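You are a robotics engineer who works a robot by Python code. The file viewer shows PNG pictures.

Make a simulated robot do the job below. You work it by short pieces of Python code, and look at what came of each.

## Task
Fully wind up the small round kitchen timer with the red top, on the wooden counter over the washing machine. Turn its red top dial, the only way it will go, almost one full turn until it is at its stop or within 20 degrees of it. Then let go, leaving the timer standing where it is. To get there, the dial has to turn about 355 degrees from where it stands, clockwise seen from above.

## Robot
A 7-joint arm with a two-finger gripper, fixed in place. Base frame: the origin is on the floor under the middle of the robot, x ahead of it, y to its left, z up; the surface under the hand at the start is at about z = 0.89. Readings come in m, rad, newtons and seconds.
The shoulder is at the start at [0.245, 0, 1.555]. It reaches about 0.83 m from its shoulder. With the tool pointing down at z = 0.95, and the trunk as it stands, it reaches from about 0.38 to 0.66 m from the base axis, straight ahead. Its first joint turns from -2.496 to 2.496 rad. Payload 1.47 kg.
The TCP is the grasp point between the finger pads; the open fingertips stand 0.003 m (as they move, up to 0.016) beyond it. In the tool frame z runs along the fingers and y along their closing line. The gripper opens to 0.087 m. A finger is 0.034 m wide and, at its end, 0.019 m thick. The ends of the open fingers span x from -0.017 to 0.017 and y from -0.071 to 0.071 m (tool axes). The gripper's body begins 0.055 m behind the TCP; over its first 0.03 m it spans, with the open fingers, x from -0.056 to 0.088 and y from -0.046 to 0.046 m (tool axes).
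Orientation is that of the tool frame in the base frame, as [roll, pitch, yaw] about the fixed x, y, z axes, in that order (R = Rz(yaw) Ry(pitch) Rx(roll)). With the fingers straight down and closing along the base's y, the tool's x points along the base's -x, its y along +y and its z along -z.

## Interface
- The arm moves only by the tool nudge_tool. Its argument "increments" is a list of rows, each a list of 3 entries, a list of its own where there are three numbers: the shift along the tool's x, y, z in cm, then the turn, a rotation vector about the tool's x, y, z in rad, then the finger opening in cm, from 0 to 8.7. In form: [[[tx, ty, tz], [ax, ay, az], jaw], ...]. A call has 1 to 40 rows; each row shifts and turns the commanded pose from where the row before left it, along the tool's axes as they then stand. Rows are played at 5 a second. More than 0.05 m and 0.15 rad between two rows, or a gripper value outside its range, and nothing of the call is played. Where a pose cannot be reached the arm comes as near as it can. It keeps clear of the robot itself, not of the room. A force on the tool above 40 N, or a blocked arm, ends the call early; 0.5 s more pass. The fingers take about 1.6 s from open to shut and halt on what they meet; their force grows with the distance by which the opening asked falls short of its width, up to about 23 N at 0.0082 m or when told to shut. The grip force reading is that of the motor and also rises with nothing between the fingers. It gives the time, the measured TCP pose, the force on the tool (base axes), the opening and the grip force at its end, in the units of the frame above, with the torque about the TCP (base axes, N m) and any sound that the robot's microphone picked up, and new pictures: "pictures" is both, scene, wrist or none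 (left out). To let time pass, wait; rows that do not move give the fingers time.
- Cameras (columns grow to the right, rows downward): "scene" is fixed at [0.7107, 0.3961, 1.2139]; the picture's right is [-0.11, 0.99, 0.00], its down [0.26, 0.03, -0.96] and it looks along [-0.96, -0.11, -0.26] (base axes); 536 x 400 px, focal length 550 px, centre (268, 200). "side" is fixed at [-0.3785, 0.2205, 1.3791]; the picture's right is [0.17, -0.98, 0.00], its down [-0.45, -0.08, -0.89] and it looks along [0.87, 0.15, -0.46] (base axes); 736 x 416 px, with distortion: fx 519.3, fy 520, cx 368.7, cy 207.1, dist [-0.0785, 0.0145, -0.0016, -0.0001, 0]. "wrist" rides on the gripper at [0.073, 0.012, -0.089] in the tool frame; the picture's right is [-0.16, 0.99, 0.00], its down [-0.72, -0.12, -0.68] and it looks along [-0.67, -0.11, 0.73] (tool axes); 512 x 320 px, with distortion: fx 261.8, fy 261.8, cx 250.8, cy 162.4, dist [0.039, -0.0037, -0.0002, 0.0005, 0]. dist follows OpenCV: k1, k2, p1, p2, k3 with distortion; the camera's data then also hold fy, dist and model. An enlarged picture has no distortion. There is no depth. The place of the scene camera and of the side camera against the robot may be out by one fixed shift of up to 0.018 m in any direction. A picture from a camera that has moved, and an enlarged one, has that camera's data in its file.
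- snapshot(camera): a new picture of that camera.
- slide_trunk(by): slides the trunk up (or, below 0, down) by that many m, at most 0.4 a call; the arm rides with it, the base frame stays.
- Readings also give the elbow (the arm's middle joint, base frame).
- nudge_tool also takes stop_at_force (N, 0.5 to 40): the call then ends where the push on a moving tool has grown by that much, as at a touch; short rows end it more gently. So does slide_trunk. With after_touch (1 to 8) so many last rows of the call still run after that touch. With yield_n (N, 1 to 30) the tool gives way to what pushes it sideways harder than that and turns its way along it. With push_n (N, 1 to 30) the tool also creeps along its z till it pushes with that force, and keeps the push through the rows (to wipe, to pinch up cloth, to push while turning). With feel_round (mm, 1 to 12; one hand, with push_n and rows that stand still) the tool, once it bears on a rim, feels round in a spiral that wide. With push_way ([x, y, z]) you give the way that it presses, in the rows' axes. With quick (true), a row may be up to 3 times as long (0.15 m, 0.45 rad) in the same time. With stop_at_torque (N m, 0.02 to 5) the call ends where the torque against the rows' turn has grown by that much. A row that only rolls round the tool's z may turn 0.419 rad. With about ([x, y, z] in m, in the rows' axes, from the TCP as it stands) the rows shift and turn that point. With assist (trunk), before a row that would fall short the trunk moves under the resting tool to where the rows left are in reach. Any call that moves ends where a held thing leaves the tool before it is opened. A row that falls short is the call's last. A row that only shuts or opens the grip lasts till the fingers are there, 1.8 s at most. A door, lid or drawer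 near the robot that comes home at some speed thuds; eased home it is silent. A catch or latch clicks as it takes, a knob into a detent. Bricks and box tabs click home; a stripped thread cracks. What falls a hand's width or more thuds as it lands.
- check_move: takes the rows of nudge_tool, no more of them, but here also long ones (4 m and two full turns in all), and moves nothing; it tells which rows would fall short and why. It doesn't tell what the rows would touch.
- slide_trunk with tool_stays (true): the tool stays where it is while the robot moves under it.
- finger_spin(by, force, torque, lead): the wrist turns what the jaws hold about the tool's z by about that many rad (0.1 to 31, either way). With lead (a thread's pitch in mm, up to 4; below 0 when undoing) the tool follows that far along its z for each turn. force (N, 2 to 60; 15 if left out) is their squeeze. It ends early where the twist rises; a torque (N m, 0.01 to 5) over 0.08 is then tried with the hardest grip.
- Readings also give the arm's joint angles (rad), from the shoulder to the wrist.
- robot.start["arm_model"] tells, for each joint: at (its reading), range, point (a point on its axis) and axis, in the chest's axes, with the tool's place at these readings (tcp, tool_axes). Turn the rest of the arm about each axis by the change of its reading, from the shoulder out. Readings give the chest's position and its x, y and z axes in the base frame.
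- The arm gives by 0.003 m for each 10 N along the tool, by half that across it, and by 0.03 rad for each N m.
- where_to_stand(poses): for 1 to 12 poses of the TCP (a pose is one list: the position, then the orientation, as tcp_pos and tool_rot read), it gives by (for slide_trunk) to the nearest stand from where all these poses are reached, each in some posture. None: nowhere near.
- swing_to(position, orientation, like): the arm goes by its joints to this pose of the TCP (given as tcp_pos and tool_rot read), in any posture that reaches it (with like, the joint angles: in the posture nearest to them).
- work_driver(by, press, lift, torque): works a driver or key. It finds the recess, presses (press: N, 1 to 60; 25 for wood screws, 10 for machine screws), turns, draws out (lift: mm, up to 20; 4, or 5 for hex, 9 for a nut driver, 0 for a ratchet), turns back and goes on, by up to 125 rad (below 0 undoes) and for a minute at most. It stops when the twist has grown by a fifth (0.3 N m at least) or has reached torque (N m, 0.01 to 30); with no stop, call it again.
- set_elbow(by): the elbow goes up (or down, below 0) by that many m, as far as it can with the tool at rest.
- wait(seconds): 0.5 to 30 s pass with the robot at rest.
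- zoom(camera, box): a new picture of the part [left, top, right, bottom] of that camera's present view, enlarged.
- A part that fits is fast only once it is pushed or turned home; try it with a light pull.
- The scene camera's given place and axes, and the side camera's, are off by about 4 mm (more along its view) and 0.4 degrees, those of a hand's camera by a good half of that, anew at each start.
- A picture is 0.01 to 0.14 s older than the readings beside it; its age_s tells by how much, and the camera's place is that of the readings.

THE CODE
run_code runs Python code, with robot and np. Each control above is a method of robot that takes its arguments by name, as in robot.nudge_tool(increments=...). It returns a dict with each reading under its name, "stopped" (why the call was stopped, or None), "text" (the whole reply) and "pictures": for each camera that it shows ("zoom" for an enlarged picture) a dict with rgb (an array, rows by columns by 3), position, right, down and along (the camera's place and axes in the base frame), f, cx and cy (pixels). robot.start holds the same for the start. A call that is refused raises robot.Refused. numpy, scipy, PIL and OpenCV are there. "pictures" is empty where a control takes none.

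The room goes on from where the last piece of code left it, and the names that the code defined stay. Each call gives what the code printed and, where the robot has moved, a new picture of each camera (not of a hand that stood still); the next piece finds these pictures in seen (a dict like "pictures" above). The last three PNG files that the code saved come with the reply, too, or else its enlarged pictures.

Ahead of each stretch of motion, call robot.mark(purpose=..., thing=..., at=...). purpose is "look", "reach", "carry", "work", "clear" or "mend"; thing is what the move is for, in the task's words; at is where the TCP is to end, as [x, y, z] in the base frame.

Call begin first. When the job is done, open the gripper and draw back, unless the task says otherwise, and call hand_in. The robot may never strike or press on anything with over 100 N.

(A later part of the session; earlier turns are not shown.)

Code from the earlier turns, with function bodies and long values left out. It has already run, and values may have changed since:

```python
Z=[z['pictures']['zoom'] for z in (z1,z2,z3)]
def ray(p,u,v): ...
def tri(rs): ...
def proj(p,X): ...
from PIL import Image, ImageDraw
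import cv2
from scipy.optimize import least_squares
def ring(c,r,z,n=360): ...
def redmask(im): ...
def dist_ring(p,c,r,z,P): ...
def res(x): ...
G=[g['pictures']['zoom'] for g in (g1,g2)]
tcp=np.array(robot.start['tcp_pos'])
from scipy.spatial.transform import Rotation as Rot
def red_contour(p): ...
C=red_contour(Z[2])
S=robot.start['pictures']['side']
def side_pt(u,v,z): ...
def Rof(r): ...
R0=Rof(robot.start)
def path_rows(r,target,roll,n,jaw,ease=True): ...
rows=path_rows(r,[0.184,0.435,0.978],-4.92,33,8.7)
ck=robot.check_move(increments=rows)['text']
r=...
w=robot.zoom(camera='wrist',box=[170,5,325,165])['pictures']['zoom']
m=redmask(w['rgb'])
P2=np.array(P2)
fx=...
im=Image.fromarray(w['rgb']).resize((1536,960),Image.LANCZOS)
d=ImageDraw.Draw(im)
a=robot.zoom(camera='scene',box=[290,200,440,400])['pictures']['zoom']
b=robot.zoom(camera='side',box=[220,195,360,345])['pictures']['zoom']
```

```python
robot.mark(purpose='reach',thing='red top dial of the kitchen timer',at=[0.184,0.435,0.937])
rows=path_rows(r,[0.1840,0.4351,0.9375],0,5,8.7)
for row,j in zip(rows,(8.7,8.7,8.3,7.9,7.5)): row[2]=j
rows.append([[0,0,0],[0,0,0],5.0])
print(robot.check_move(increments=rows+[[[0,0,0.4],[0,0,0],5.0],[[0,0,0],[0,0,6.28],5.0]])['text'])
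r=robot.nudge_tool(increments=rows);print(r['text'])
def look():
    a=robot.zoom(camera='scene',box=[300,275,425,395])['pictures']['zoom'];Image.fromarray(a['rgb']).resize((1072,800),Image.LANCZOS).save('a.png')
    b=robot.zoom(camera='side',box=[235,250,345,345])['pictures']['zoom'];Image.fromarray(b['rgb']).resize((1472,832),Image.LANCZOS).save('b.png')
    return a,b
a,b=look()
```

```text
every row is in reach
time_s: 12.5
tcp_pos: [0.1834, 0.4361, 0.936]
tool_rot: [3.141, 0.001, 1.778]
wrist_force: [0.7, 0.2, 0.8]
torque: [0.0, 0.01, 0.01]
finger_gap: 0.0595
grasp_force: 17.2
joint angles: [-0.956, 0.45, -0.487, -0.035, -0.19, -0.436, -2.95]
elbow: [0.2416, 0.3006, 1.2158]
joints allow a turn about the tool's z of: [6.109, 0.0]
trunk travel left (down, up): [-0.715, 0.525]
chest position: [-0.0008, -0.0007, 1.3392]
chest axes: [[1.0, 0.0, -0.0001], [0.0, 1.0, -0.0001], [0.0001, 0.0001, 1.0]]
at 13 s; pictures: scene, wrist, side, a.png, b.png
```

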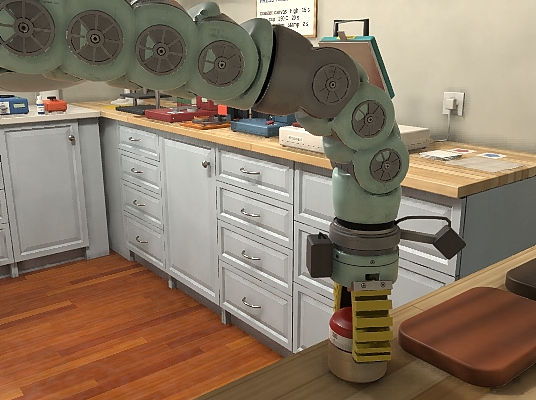

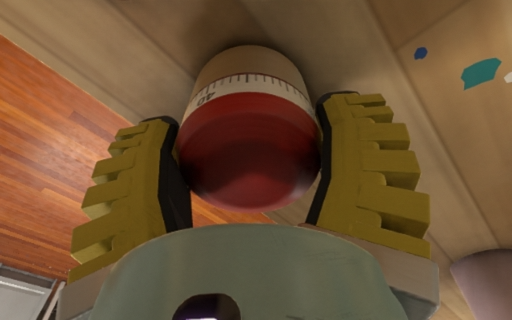

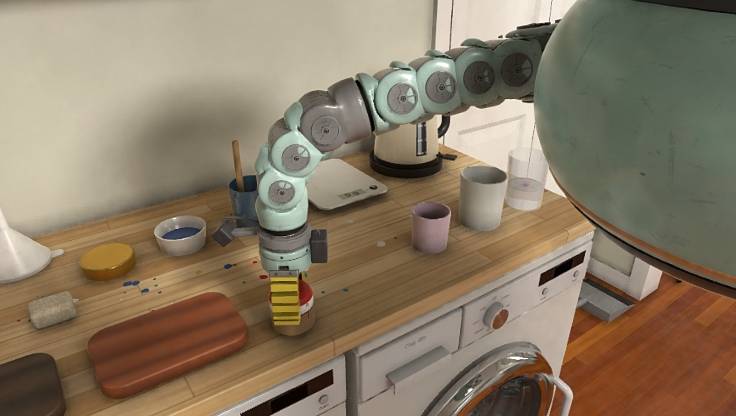

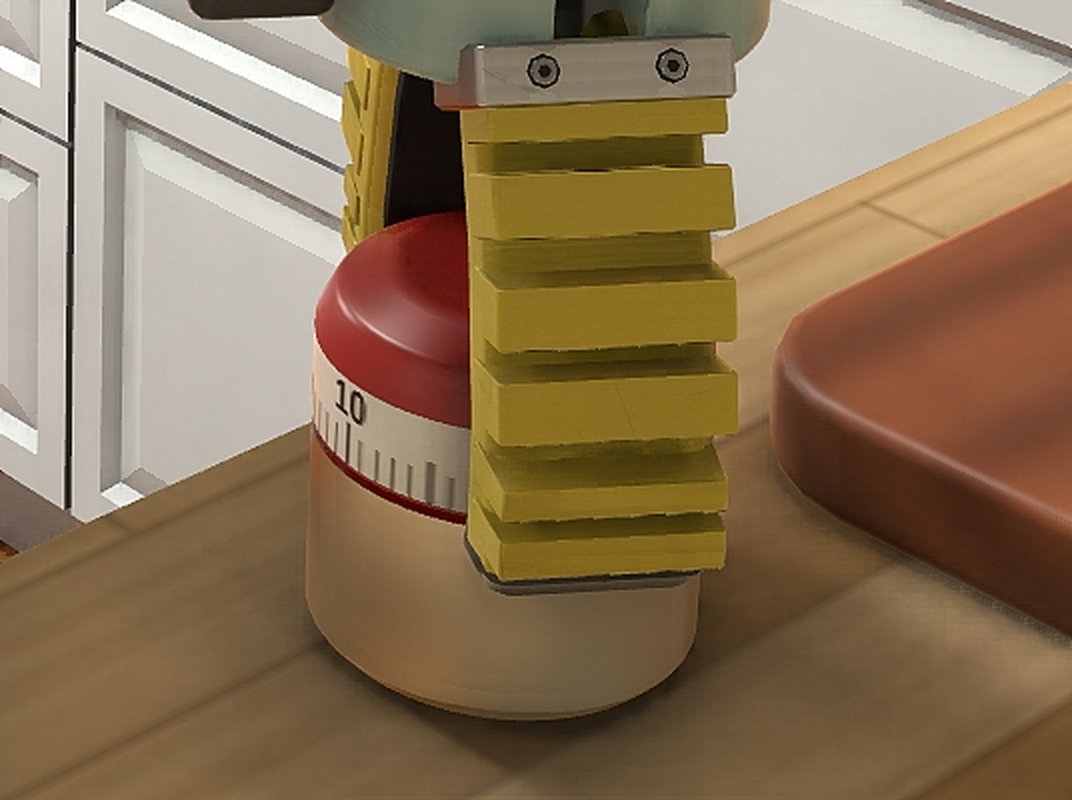

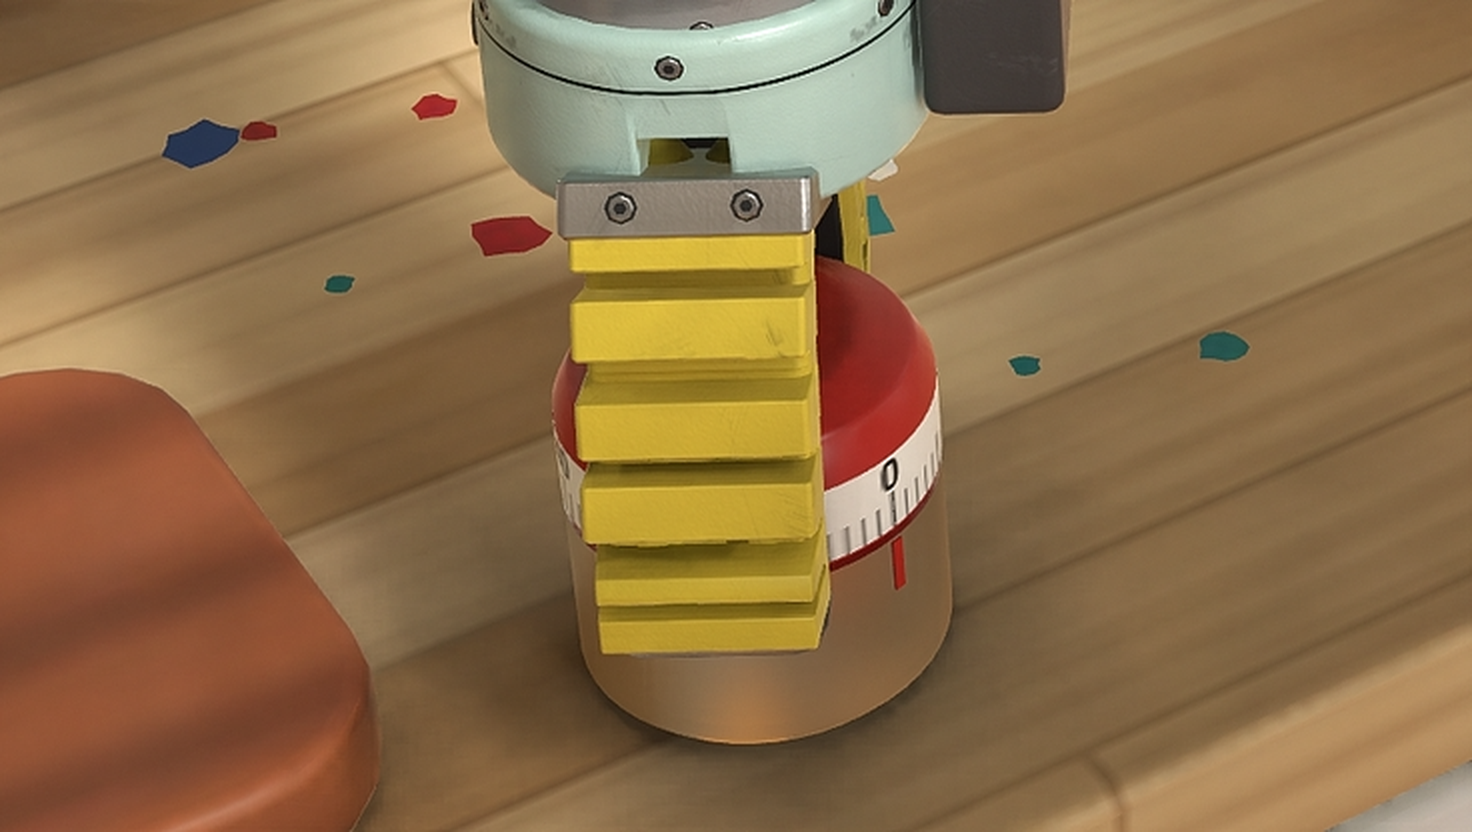

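```python
for n,(cam,box) in enumerate((('wrist',[140,95,220,165]),('wrist',[285,75,365,145]),('scene',[335,335,385,372]))):
    p=robot.zoom(camera=cam,box=box)['pictures']['zoom']
    Image.fromarray(np.clip((p['rgb']/255.)**0.7*255,0,255).astype(np.uint8)).resize((p['rgb'].shape[1]*2,p['rgb'].shape[0]*2),Image.LANCZOS).save(f't{n}.png')
```

```text
at 13 s; pictures: t0.png, t1.png, t2.png
```

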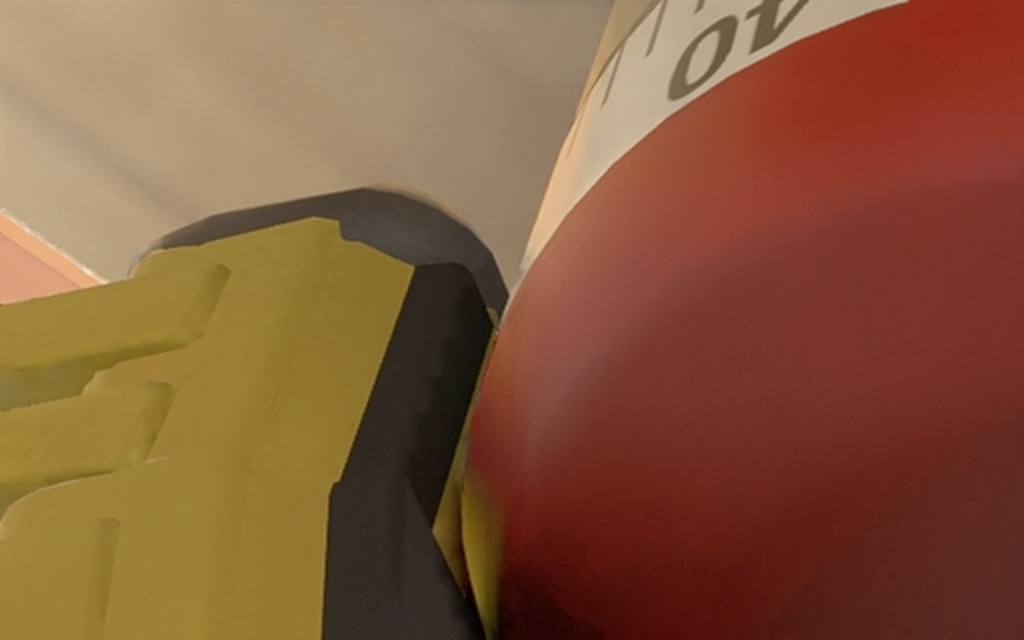

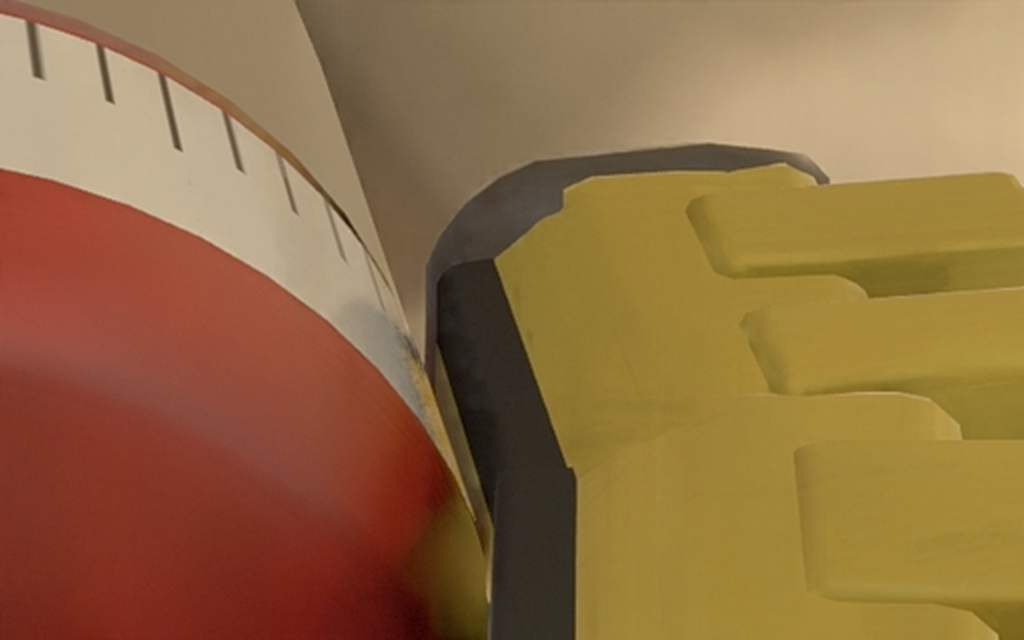

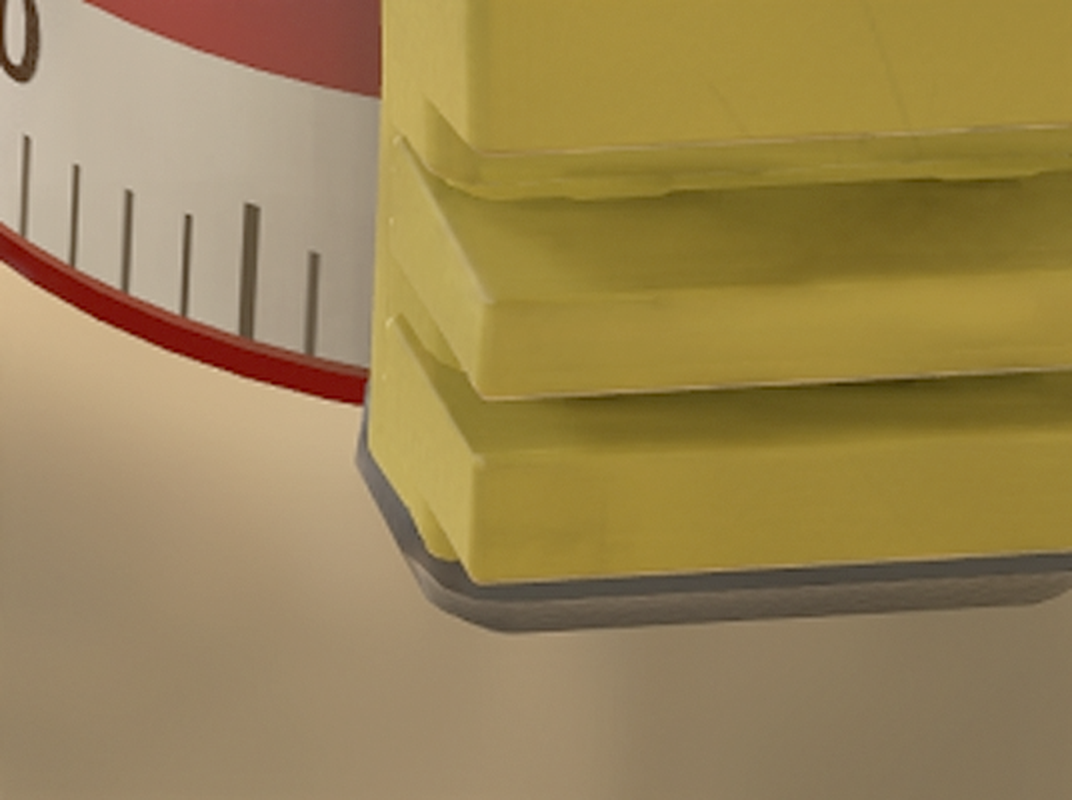

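```python
robot.mark(purpose='work',thing='red top dial of the kitchen timer',at=[0.184,0.435,0.936])
yaw0=r['tool_rot'][2]
rows=[[[0,0,0],[0,0,0],5.0]]*3+[[[0,0,0],[0,0,0.13],5.0]]*3
r=robot.nudge_tool(increments=rows,push_n=10);print(r['text'])
a,b=look()
```

```text
time_s: 14.2
tcp_pos: [0.1834, 0.4364, 0.9353]
tool_rot: [-3.141, 0.0, 1.388]
wrist_force: [-0.2, -0.5, 6.7]
torque: [-0.03, 0.03, 0.04]
finger_gap: 0.0603
grasp_force: 18.0
joint angles: [-0.942, 0.433, -0.492, -0.021, -0.23, -0.449, -2.564]
elbow: [0.2405, 0.2972, 1.2119]
joints allow a turn about the tool's z of: [5.76, -0.349]
trunk travel left (down, up): [-0.715, 0.525]
chest position: [-0.0006, -0.0003, 1.3392]
chest axes: [[1.0, 0.0, 0.0002], [0.0, 1.0, 0.0005], [-0.0002, -0.0005, 1.0]]
at 14 s; pictures: scene, wrist, side, a.png, b.png
```

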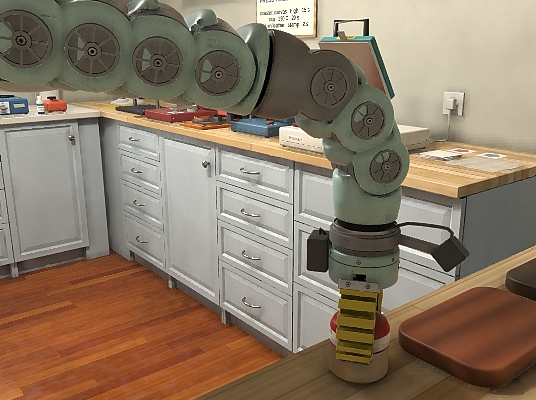

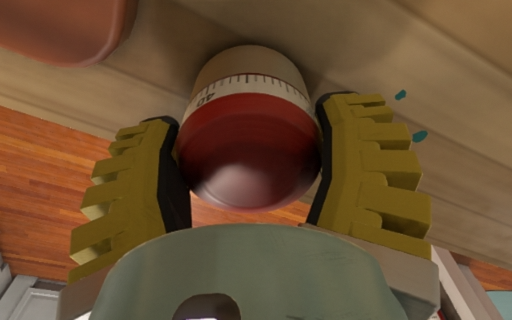

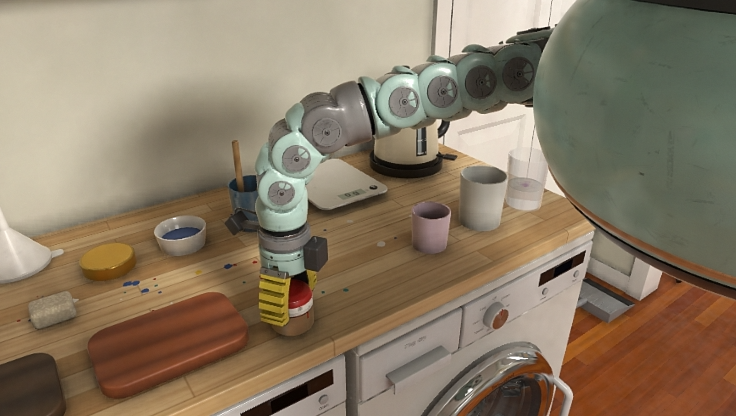

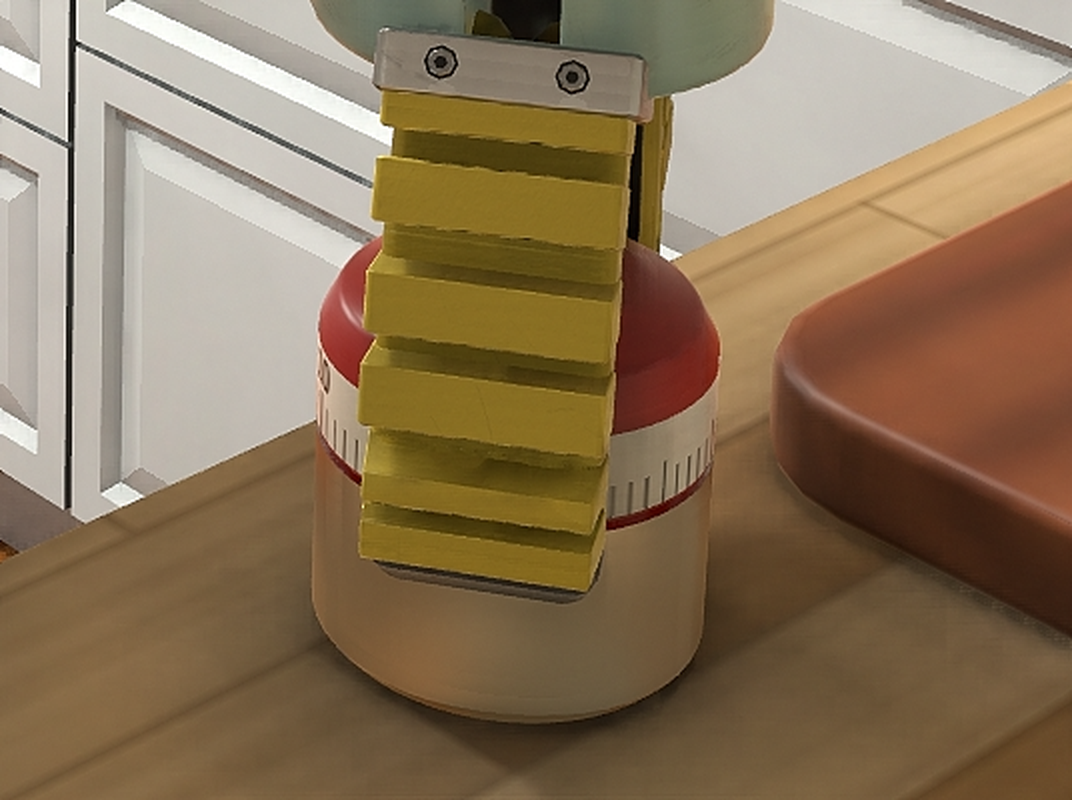

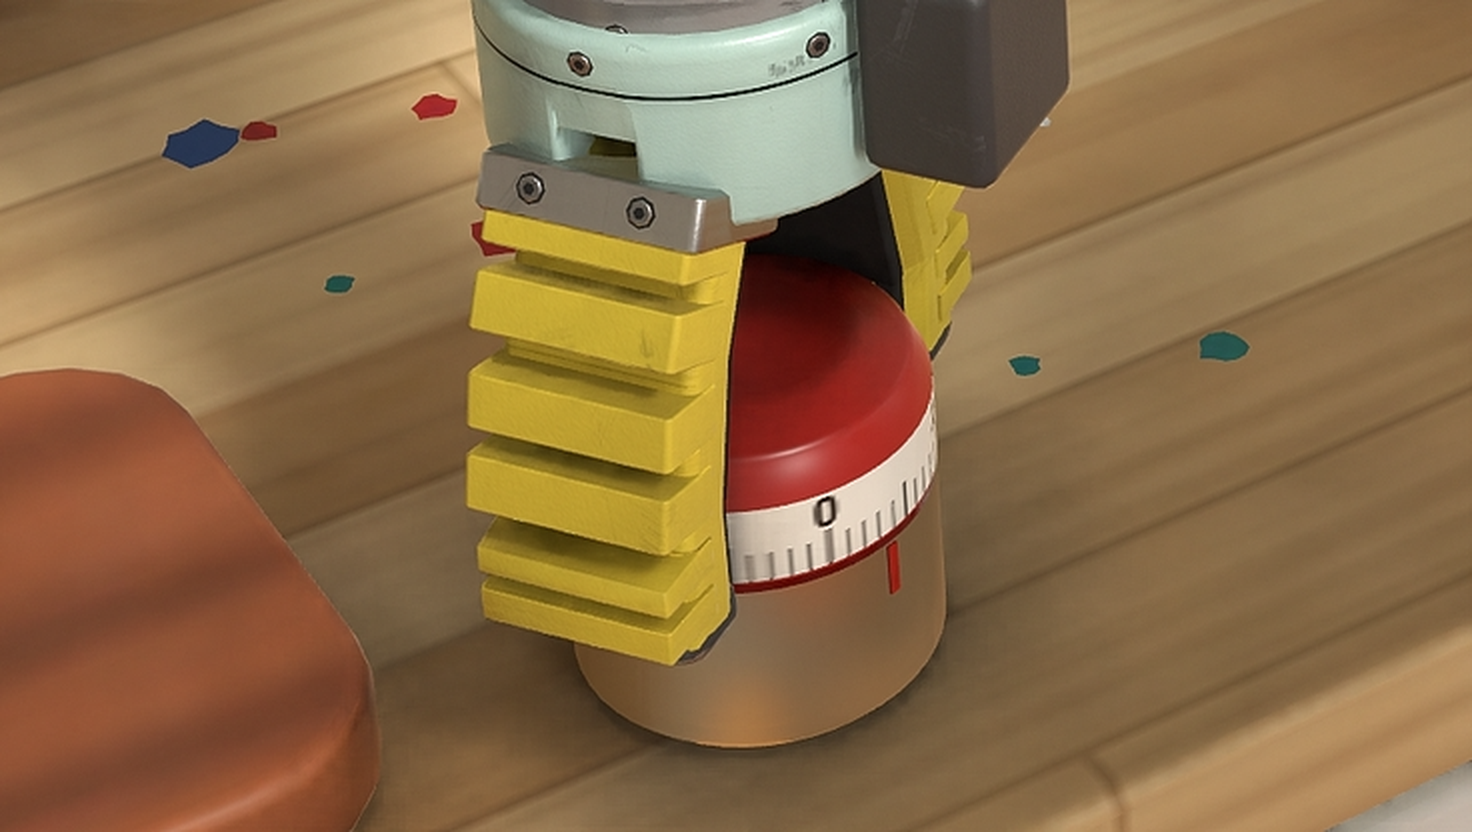

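```python
rows=[[[0,0,0],[0,0,0.2],5.0]]*16
r=robot.nudge_tool(increments=rows,push_n=11,stop_at_torque=0.25);print(r['text'])
a,b=look()
```

```text
time_s: 18.1
tcp_pos: [0.1833, 0.4379, 0.9346]
tool_rot: [3.139, 0.006, -1.811]
wrist_force: [-1.7, -2.0, 8.6]
torque: [-0.03, -0.04, 0.05]
finger_gap: 0.0603
grasp_force: 17.5
joint angles: [-1.33, 0.286, -0.29, 0.225, -0.38, -0.607, 0.36]
elbow: [0.2031, 0.2753, 1.1467]
joints allow a turn about the tool's z of: [2.618, -3.491]
trunk travel left (down, up): [-0.715, 0.525]
chest position: [-0.0008, -0.0004, 1.3392]
chest axes: [[1.0, 0.0, -0.0001], [0.0, 1.0, 0.0003], [0.0001, -0.0003, 1.0]]
at 18 s; pictures: scene, wrist, side, a.png, b.png
```

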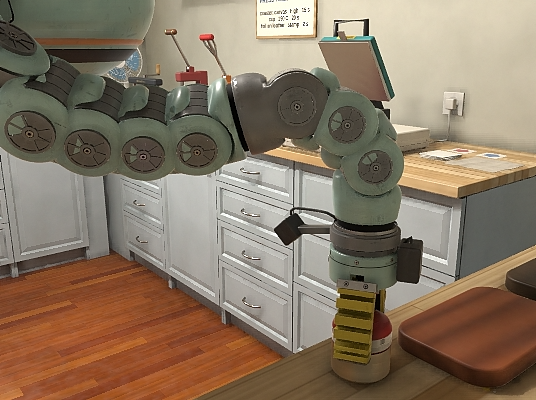

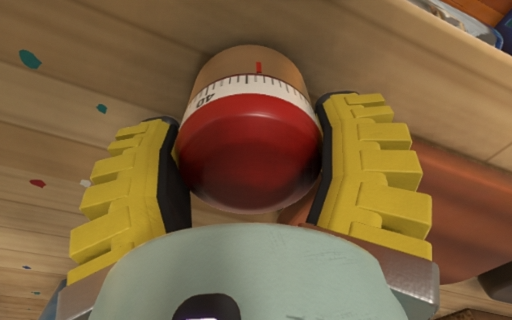

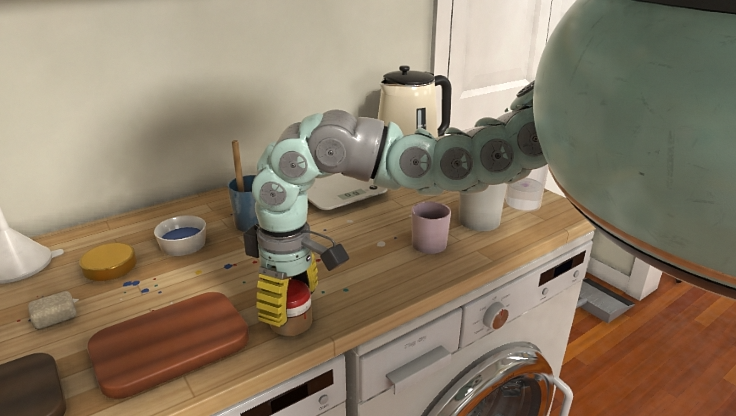

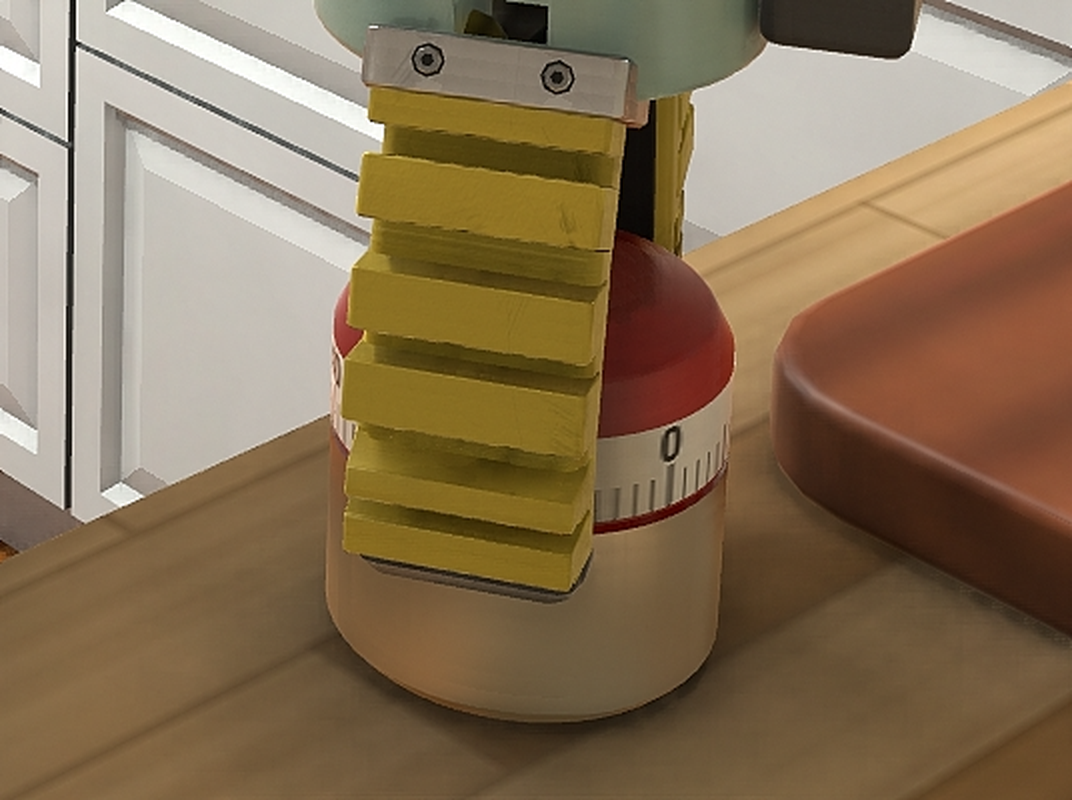

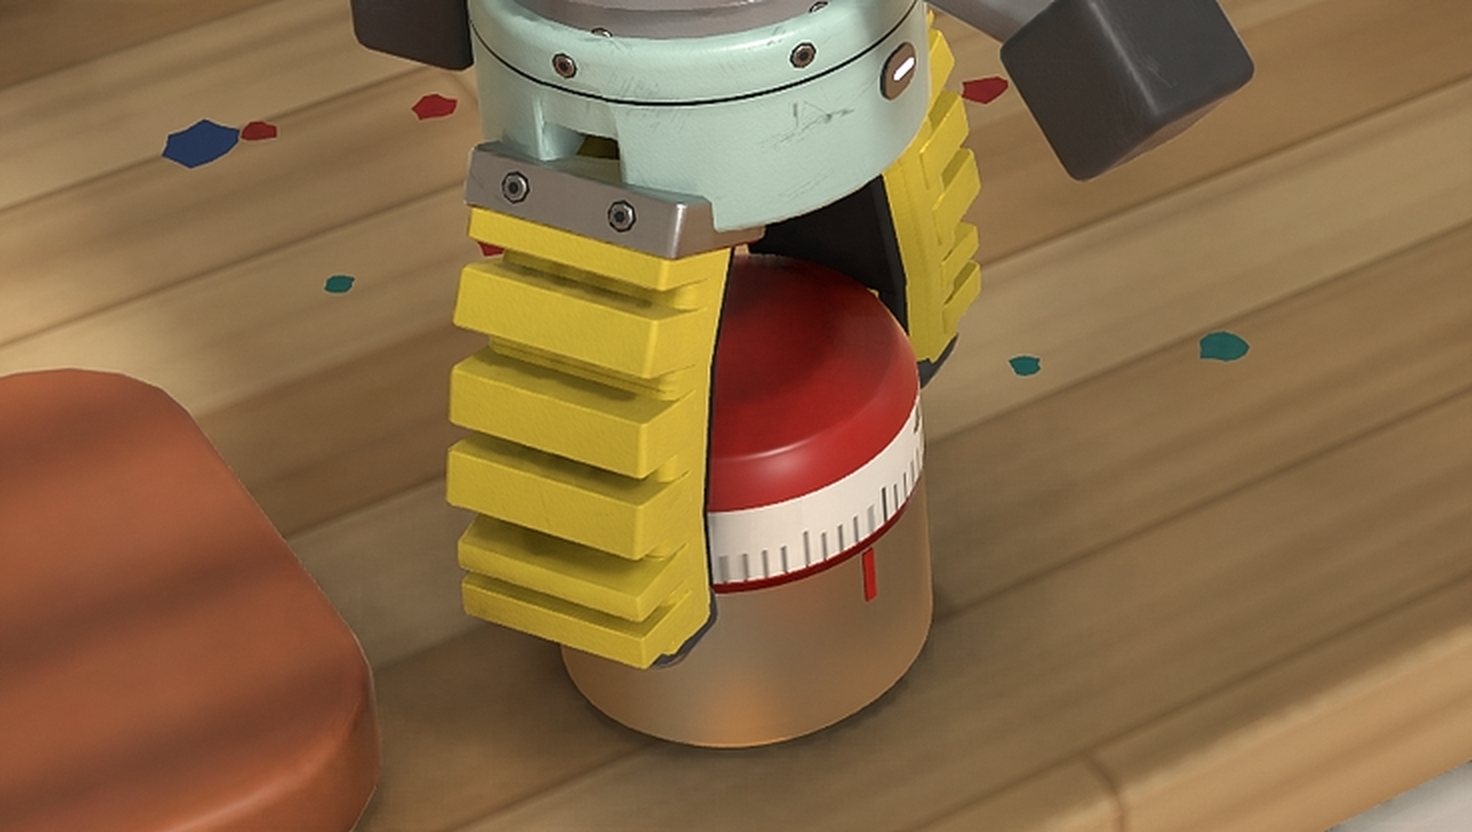

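```python
rows=[[[0,0,0],[0,0,t],5.0] for t in [0.2]*11+[0.16,0.11,0.07,0.05,0.04,0.03,0.03]]
print(sum(x[1][2] for x in rows))
ck=robot.check_move(increments=rows)['text'];print(ck)
if 'every row' in ck:
    r=robot.nudge_tool(increments=rows,push_n=12,stop_at_torque=0.12);print(r['text'])
    a,b=look()
```

```text
2.69
every row is in reach
time_s: 21.9
tcp_pos: [0.1838, 0.4393, 0.9341]
tool_rot: [3.141, -0.009, 1.821]
wrist_force: [-0.1, -1.6, 10.1]
torque: [-0.05, 0.02, 0.03]
finger_gap: 0.0603
grasp_force: 18.1
joint angles: [-1.396, 0.286, -0.243, 0.236, -0.321, -0.613, 3.007]
elbow: [0.2021, 0.2737, 1.1452]
out of reach, approached as far as the arm can: row 17 (row 17: joint 7 at its end (1 is at the shoulder); short by 0.0 m and 0.0 rad)
joints allow a turn about the tool's z of: [0.0, -5.934]
trunk travel left (down, up): [-0.715, 0.525]
chest position: [-0.0005, -0.0002, 1.3392]
chest axes: [[1.0, 0.0, 0.0003], [0.0, 1.0, 0.0006], [-0.0003, -0.0006, 1.0]]
at 22 s; pictures: scene, wrist, side, a.png, b.png
```

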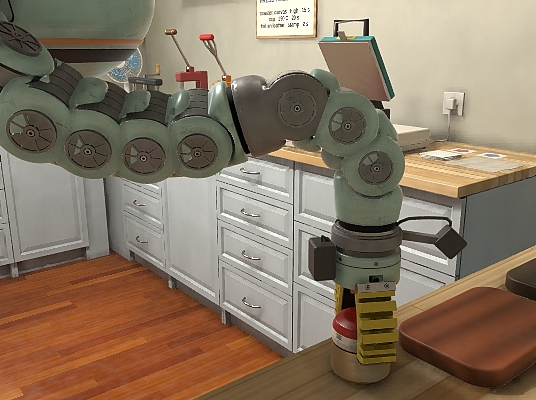

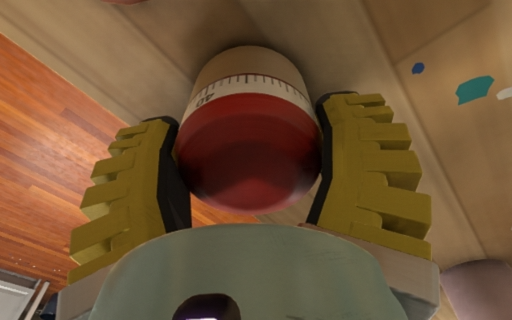

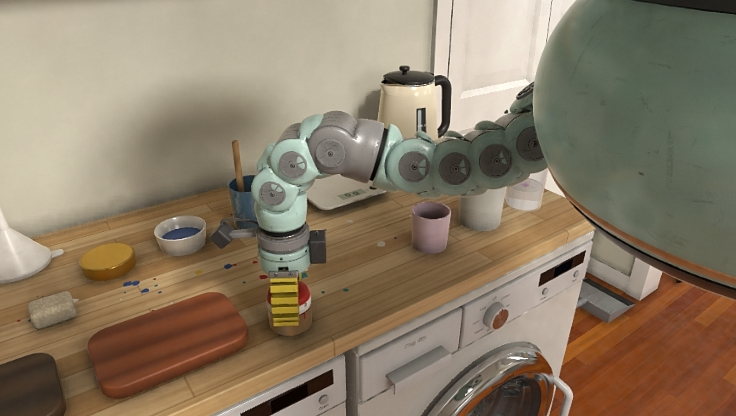

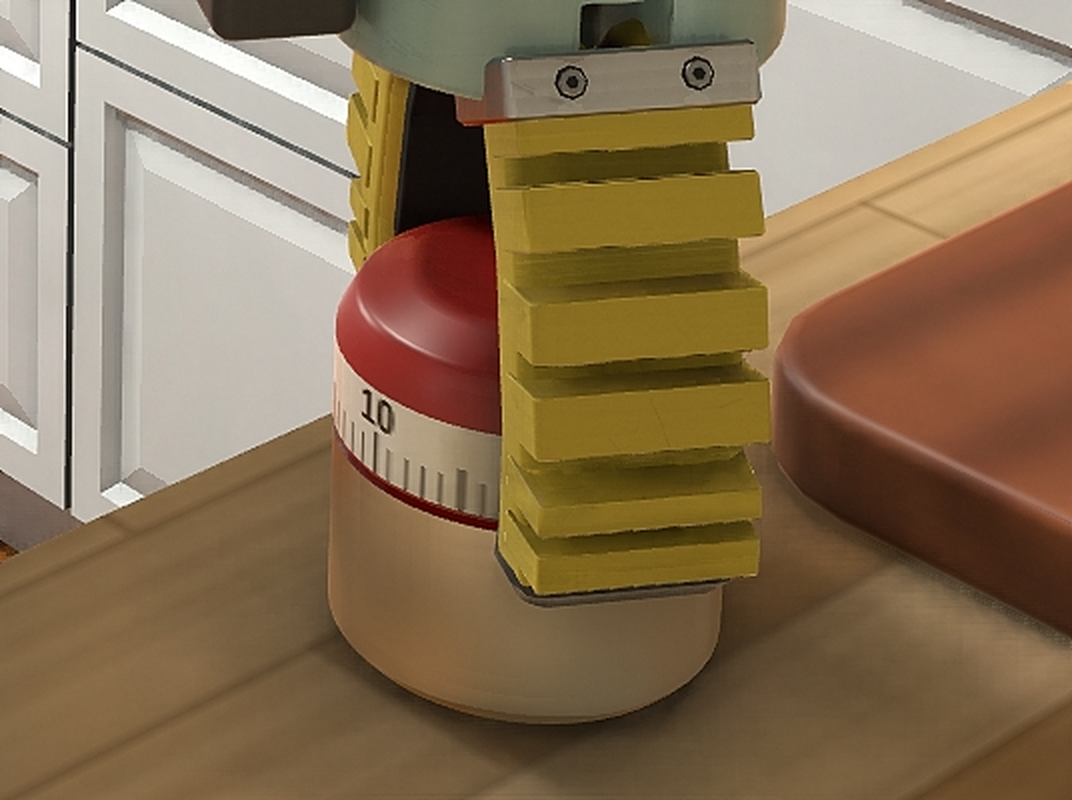

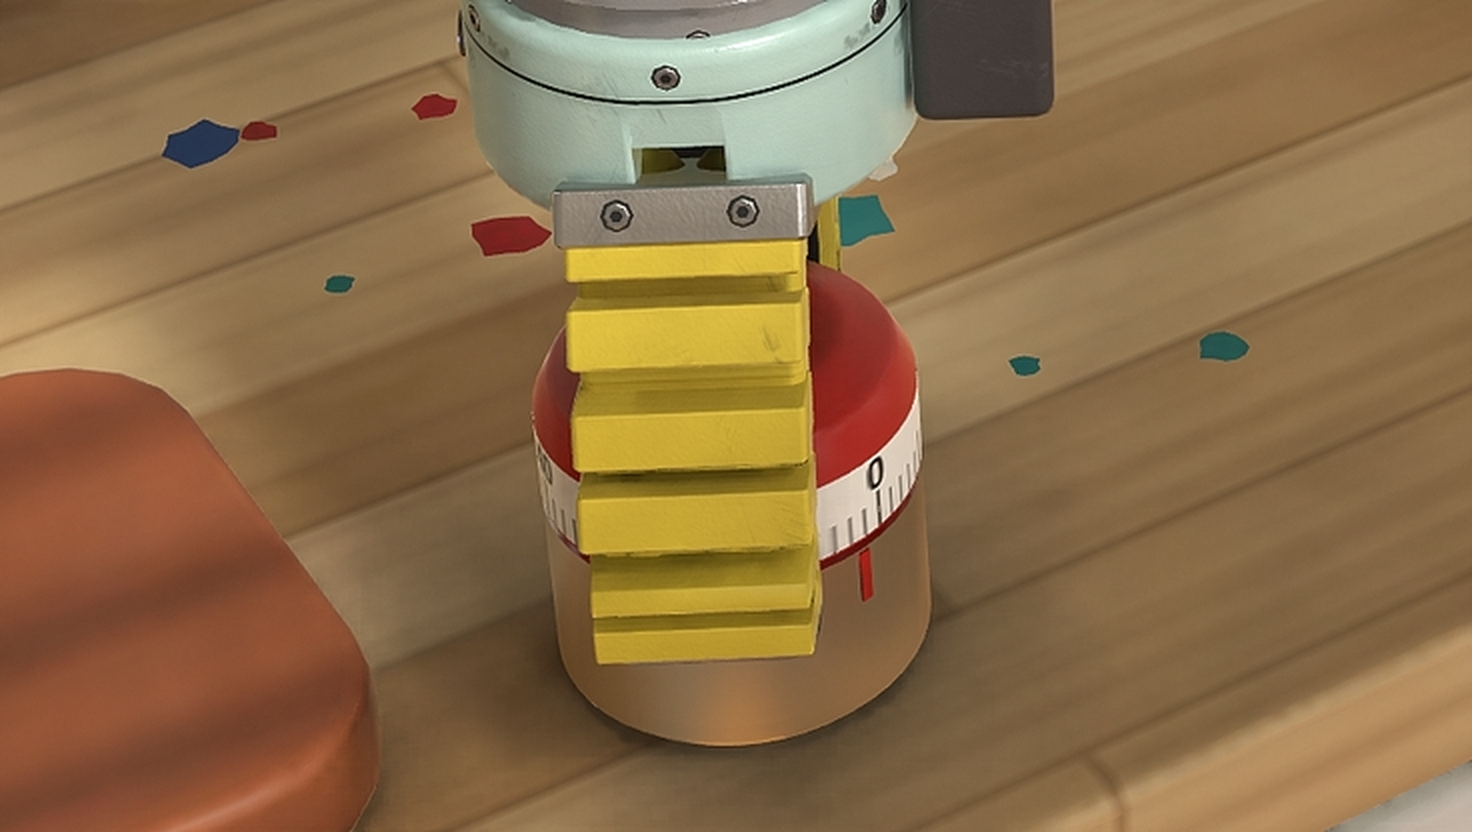

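```python
rows=[[[0,0,0],[0,0,0],7.8],[[0,0,-1.0],[0,0,0],8.7],[[0,0,-2.0],[0,0,-0.02],8.7],[[0,0,-3.0],[0,0,-0.04],8.7],[[0,0,-3.0],[0,0,-0.04],8.7],[[0,0,-2.0],[0,0,-0.03],8.7]]
ck=robot.check_move(increments=rows)['text'];print(ck)
if 'every row' in ck:
    robot.mark(purpose='clear',thing='kitchen timer',at=[0.184,0.439,1.044])
    r=robot.nudge_tool(increments=rows);print(r['text'])
    a,b=look()
```

```text
every row is in reach
time_s: 24.9
tcp_pos: [0.1824, 0.4363, 1.0361]
tool_rot: [-3.141, 0.003, 1.94]
wrist_force: [0.2, -0.7, 0.1]
torque: [0.02, 0.02, -0.04]
finger_gap: 0.0868
grasp_force: 0.0
joint angles: [-1.005, 0.339, -0.545, 0.208, -0.553, -0.686, 2.946]
elbow: [0.2116, 0.281, 1.2237]
joints allow a turn about the tool's z of: [0.0, -6.109]
trunk travel left (down, up): [-0.715, 0.525]
chest position: [-0.0005, 0.0001, 1.3417]
chest axes: [[1.0, 0.0, -0.0001], [0.0, 1.0, -0.0001], [0.0001, 0.0001, 1.0]]
at 25 s; pictures: scene, wrist, side, a.png, b.png
```

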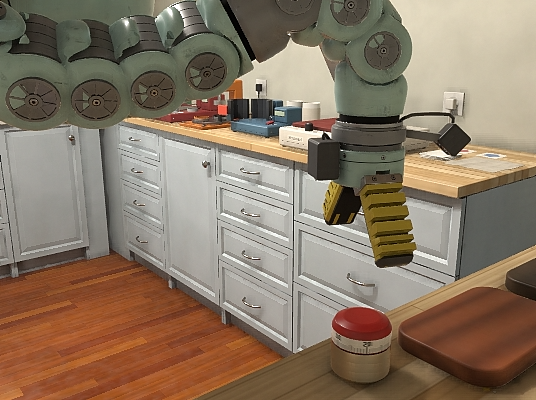

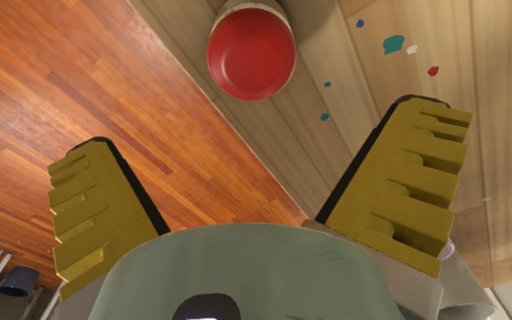

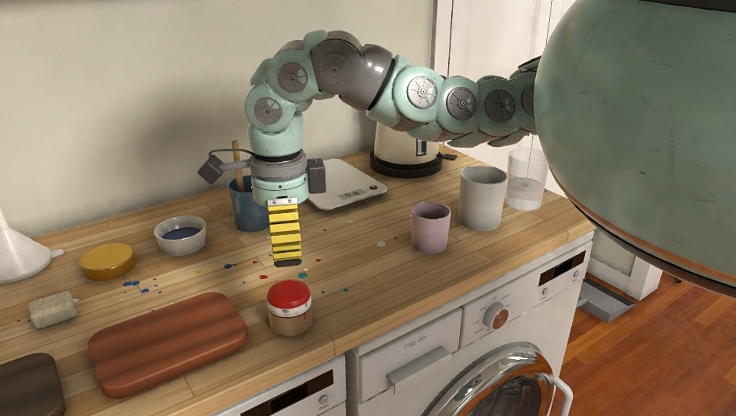

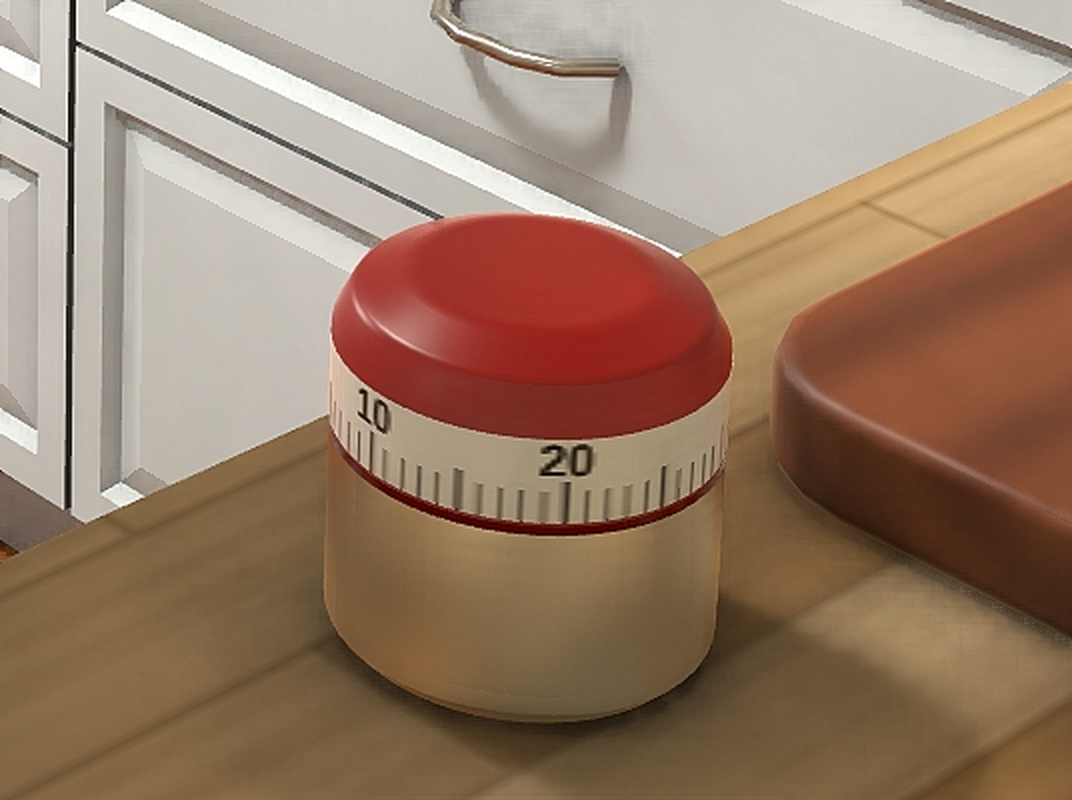

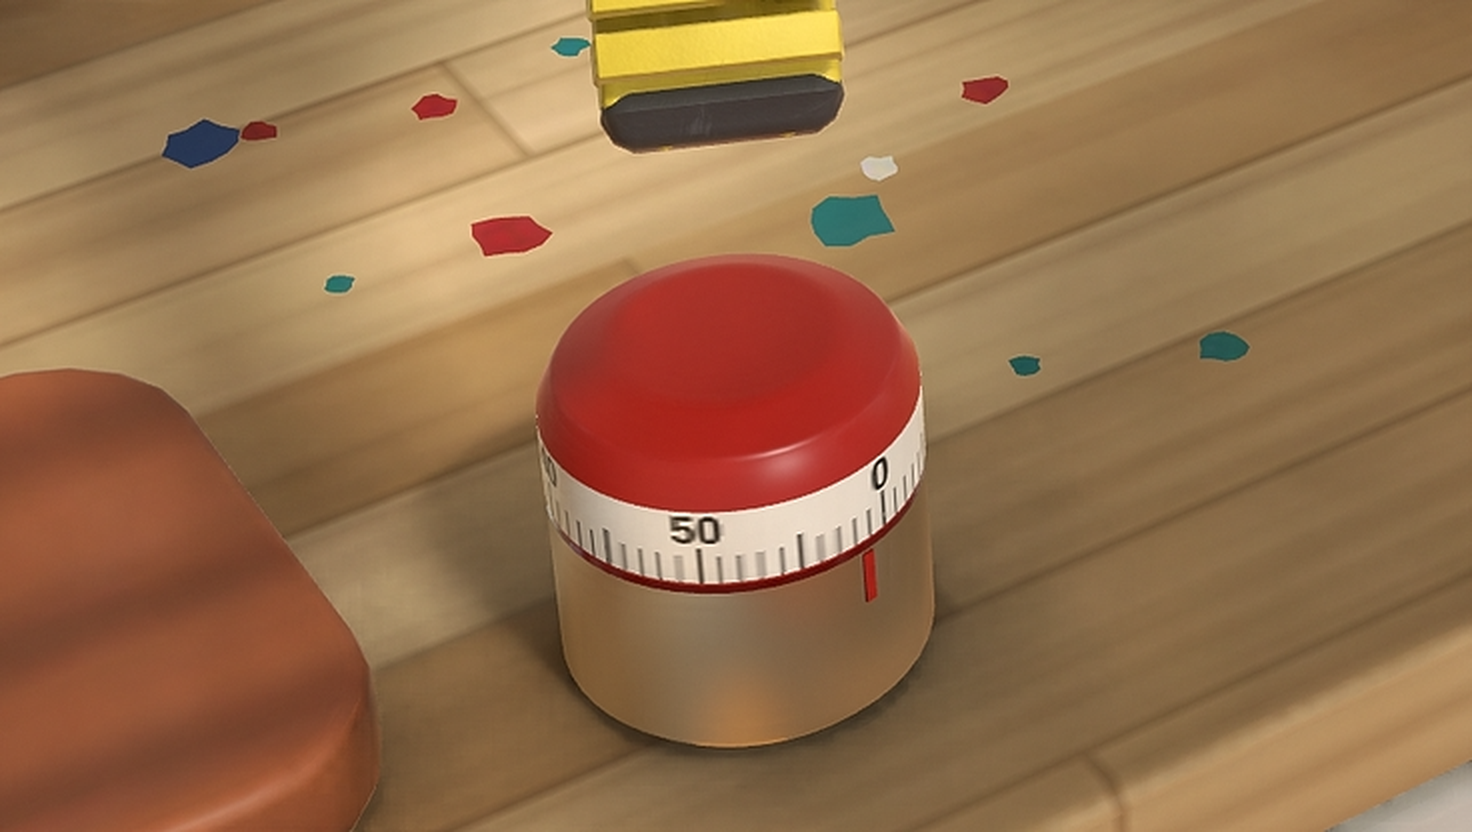

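Request:
hand_in()

```text
Handed in.
```

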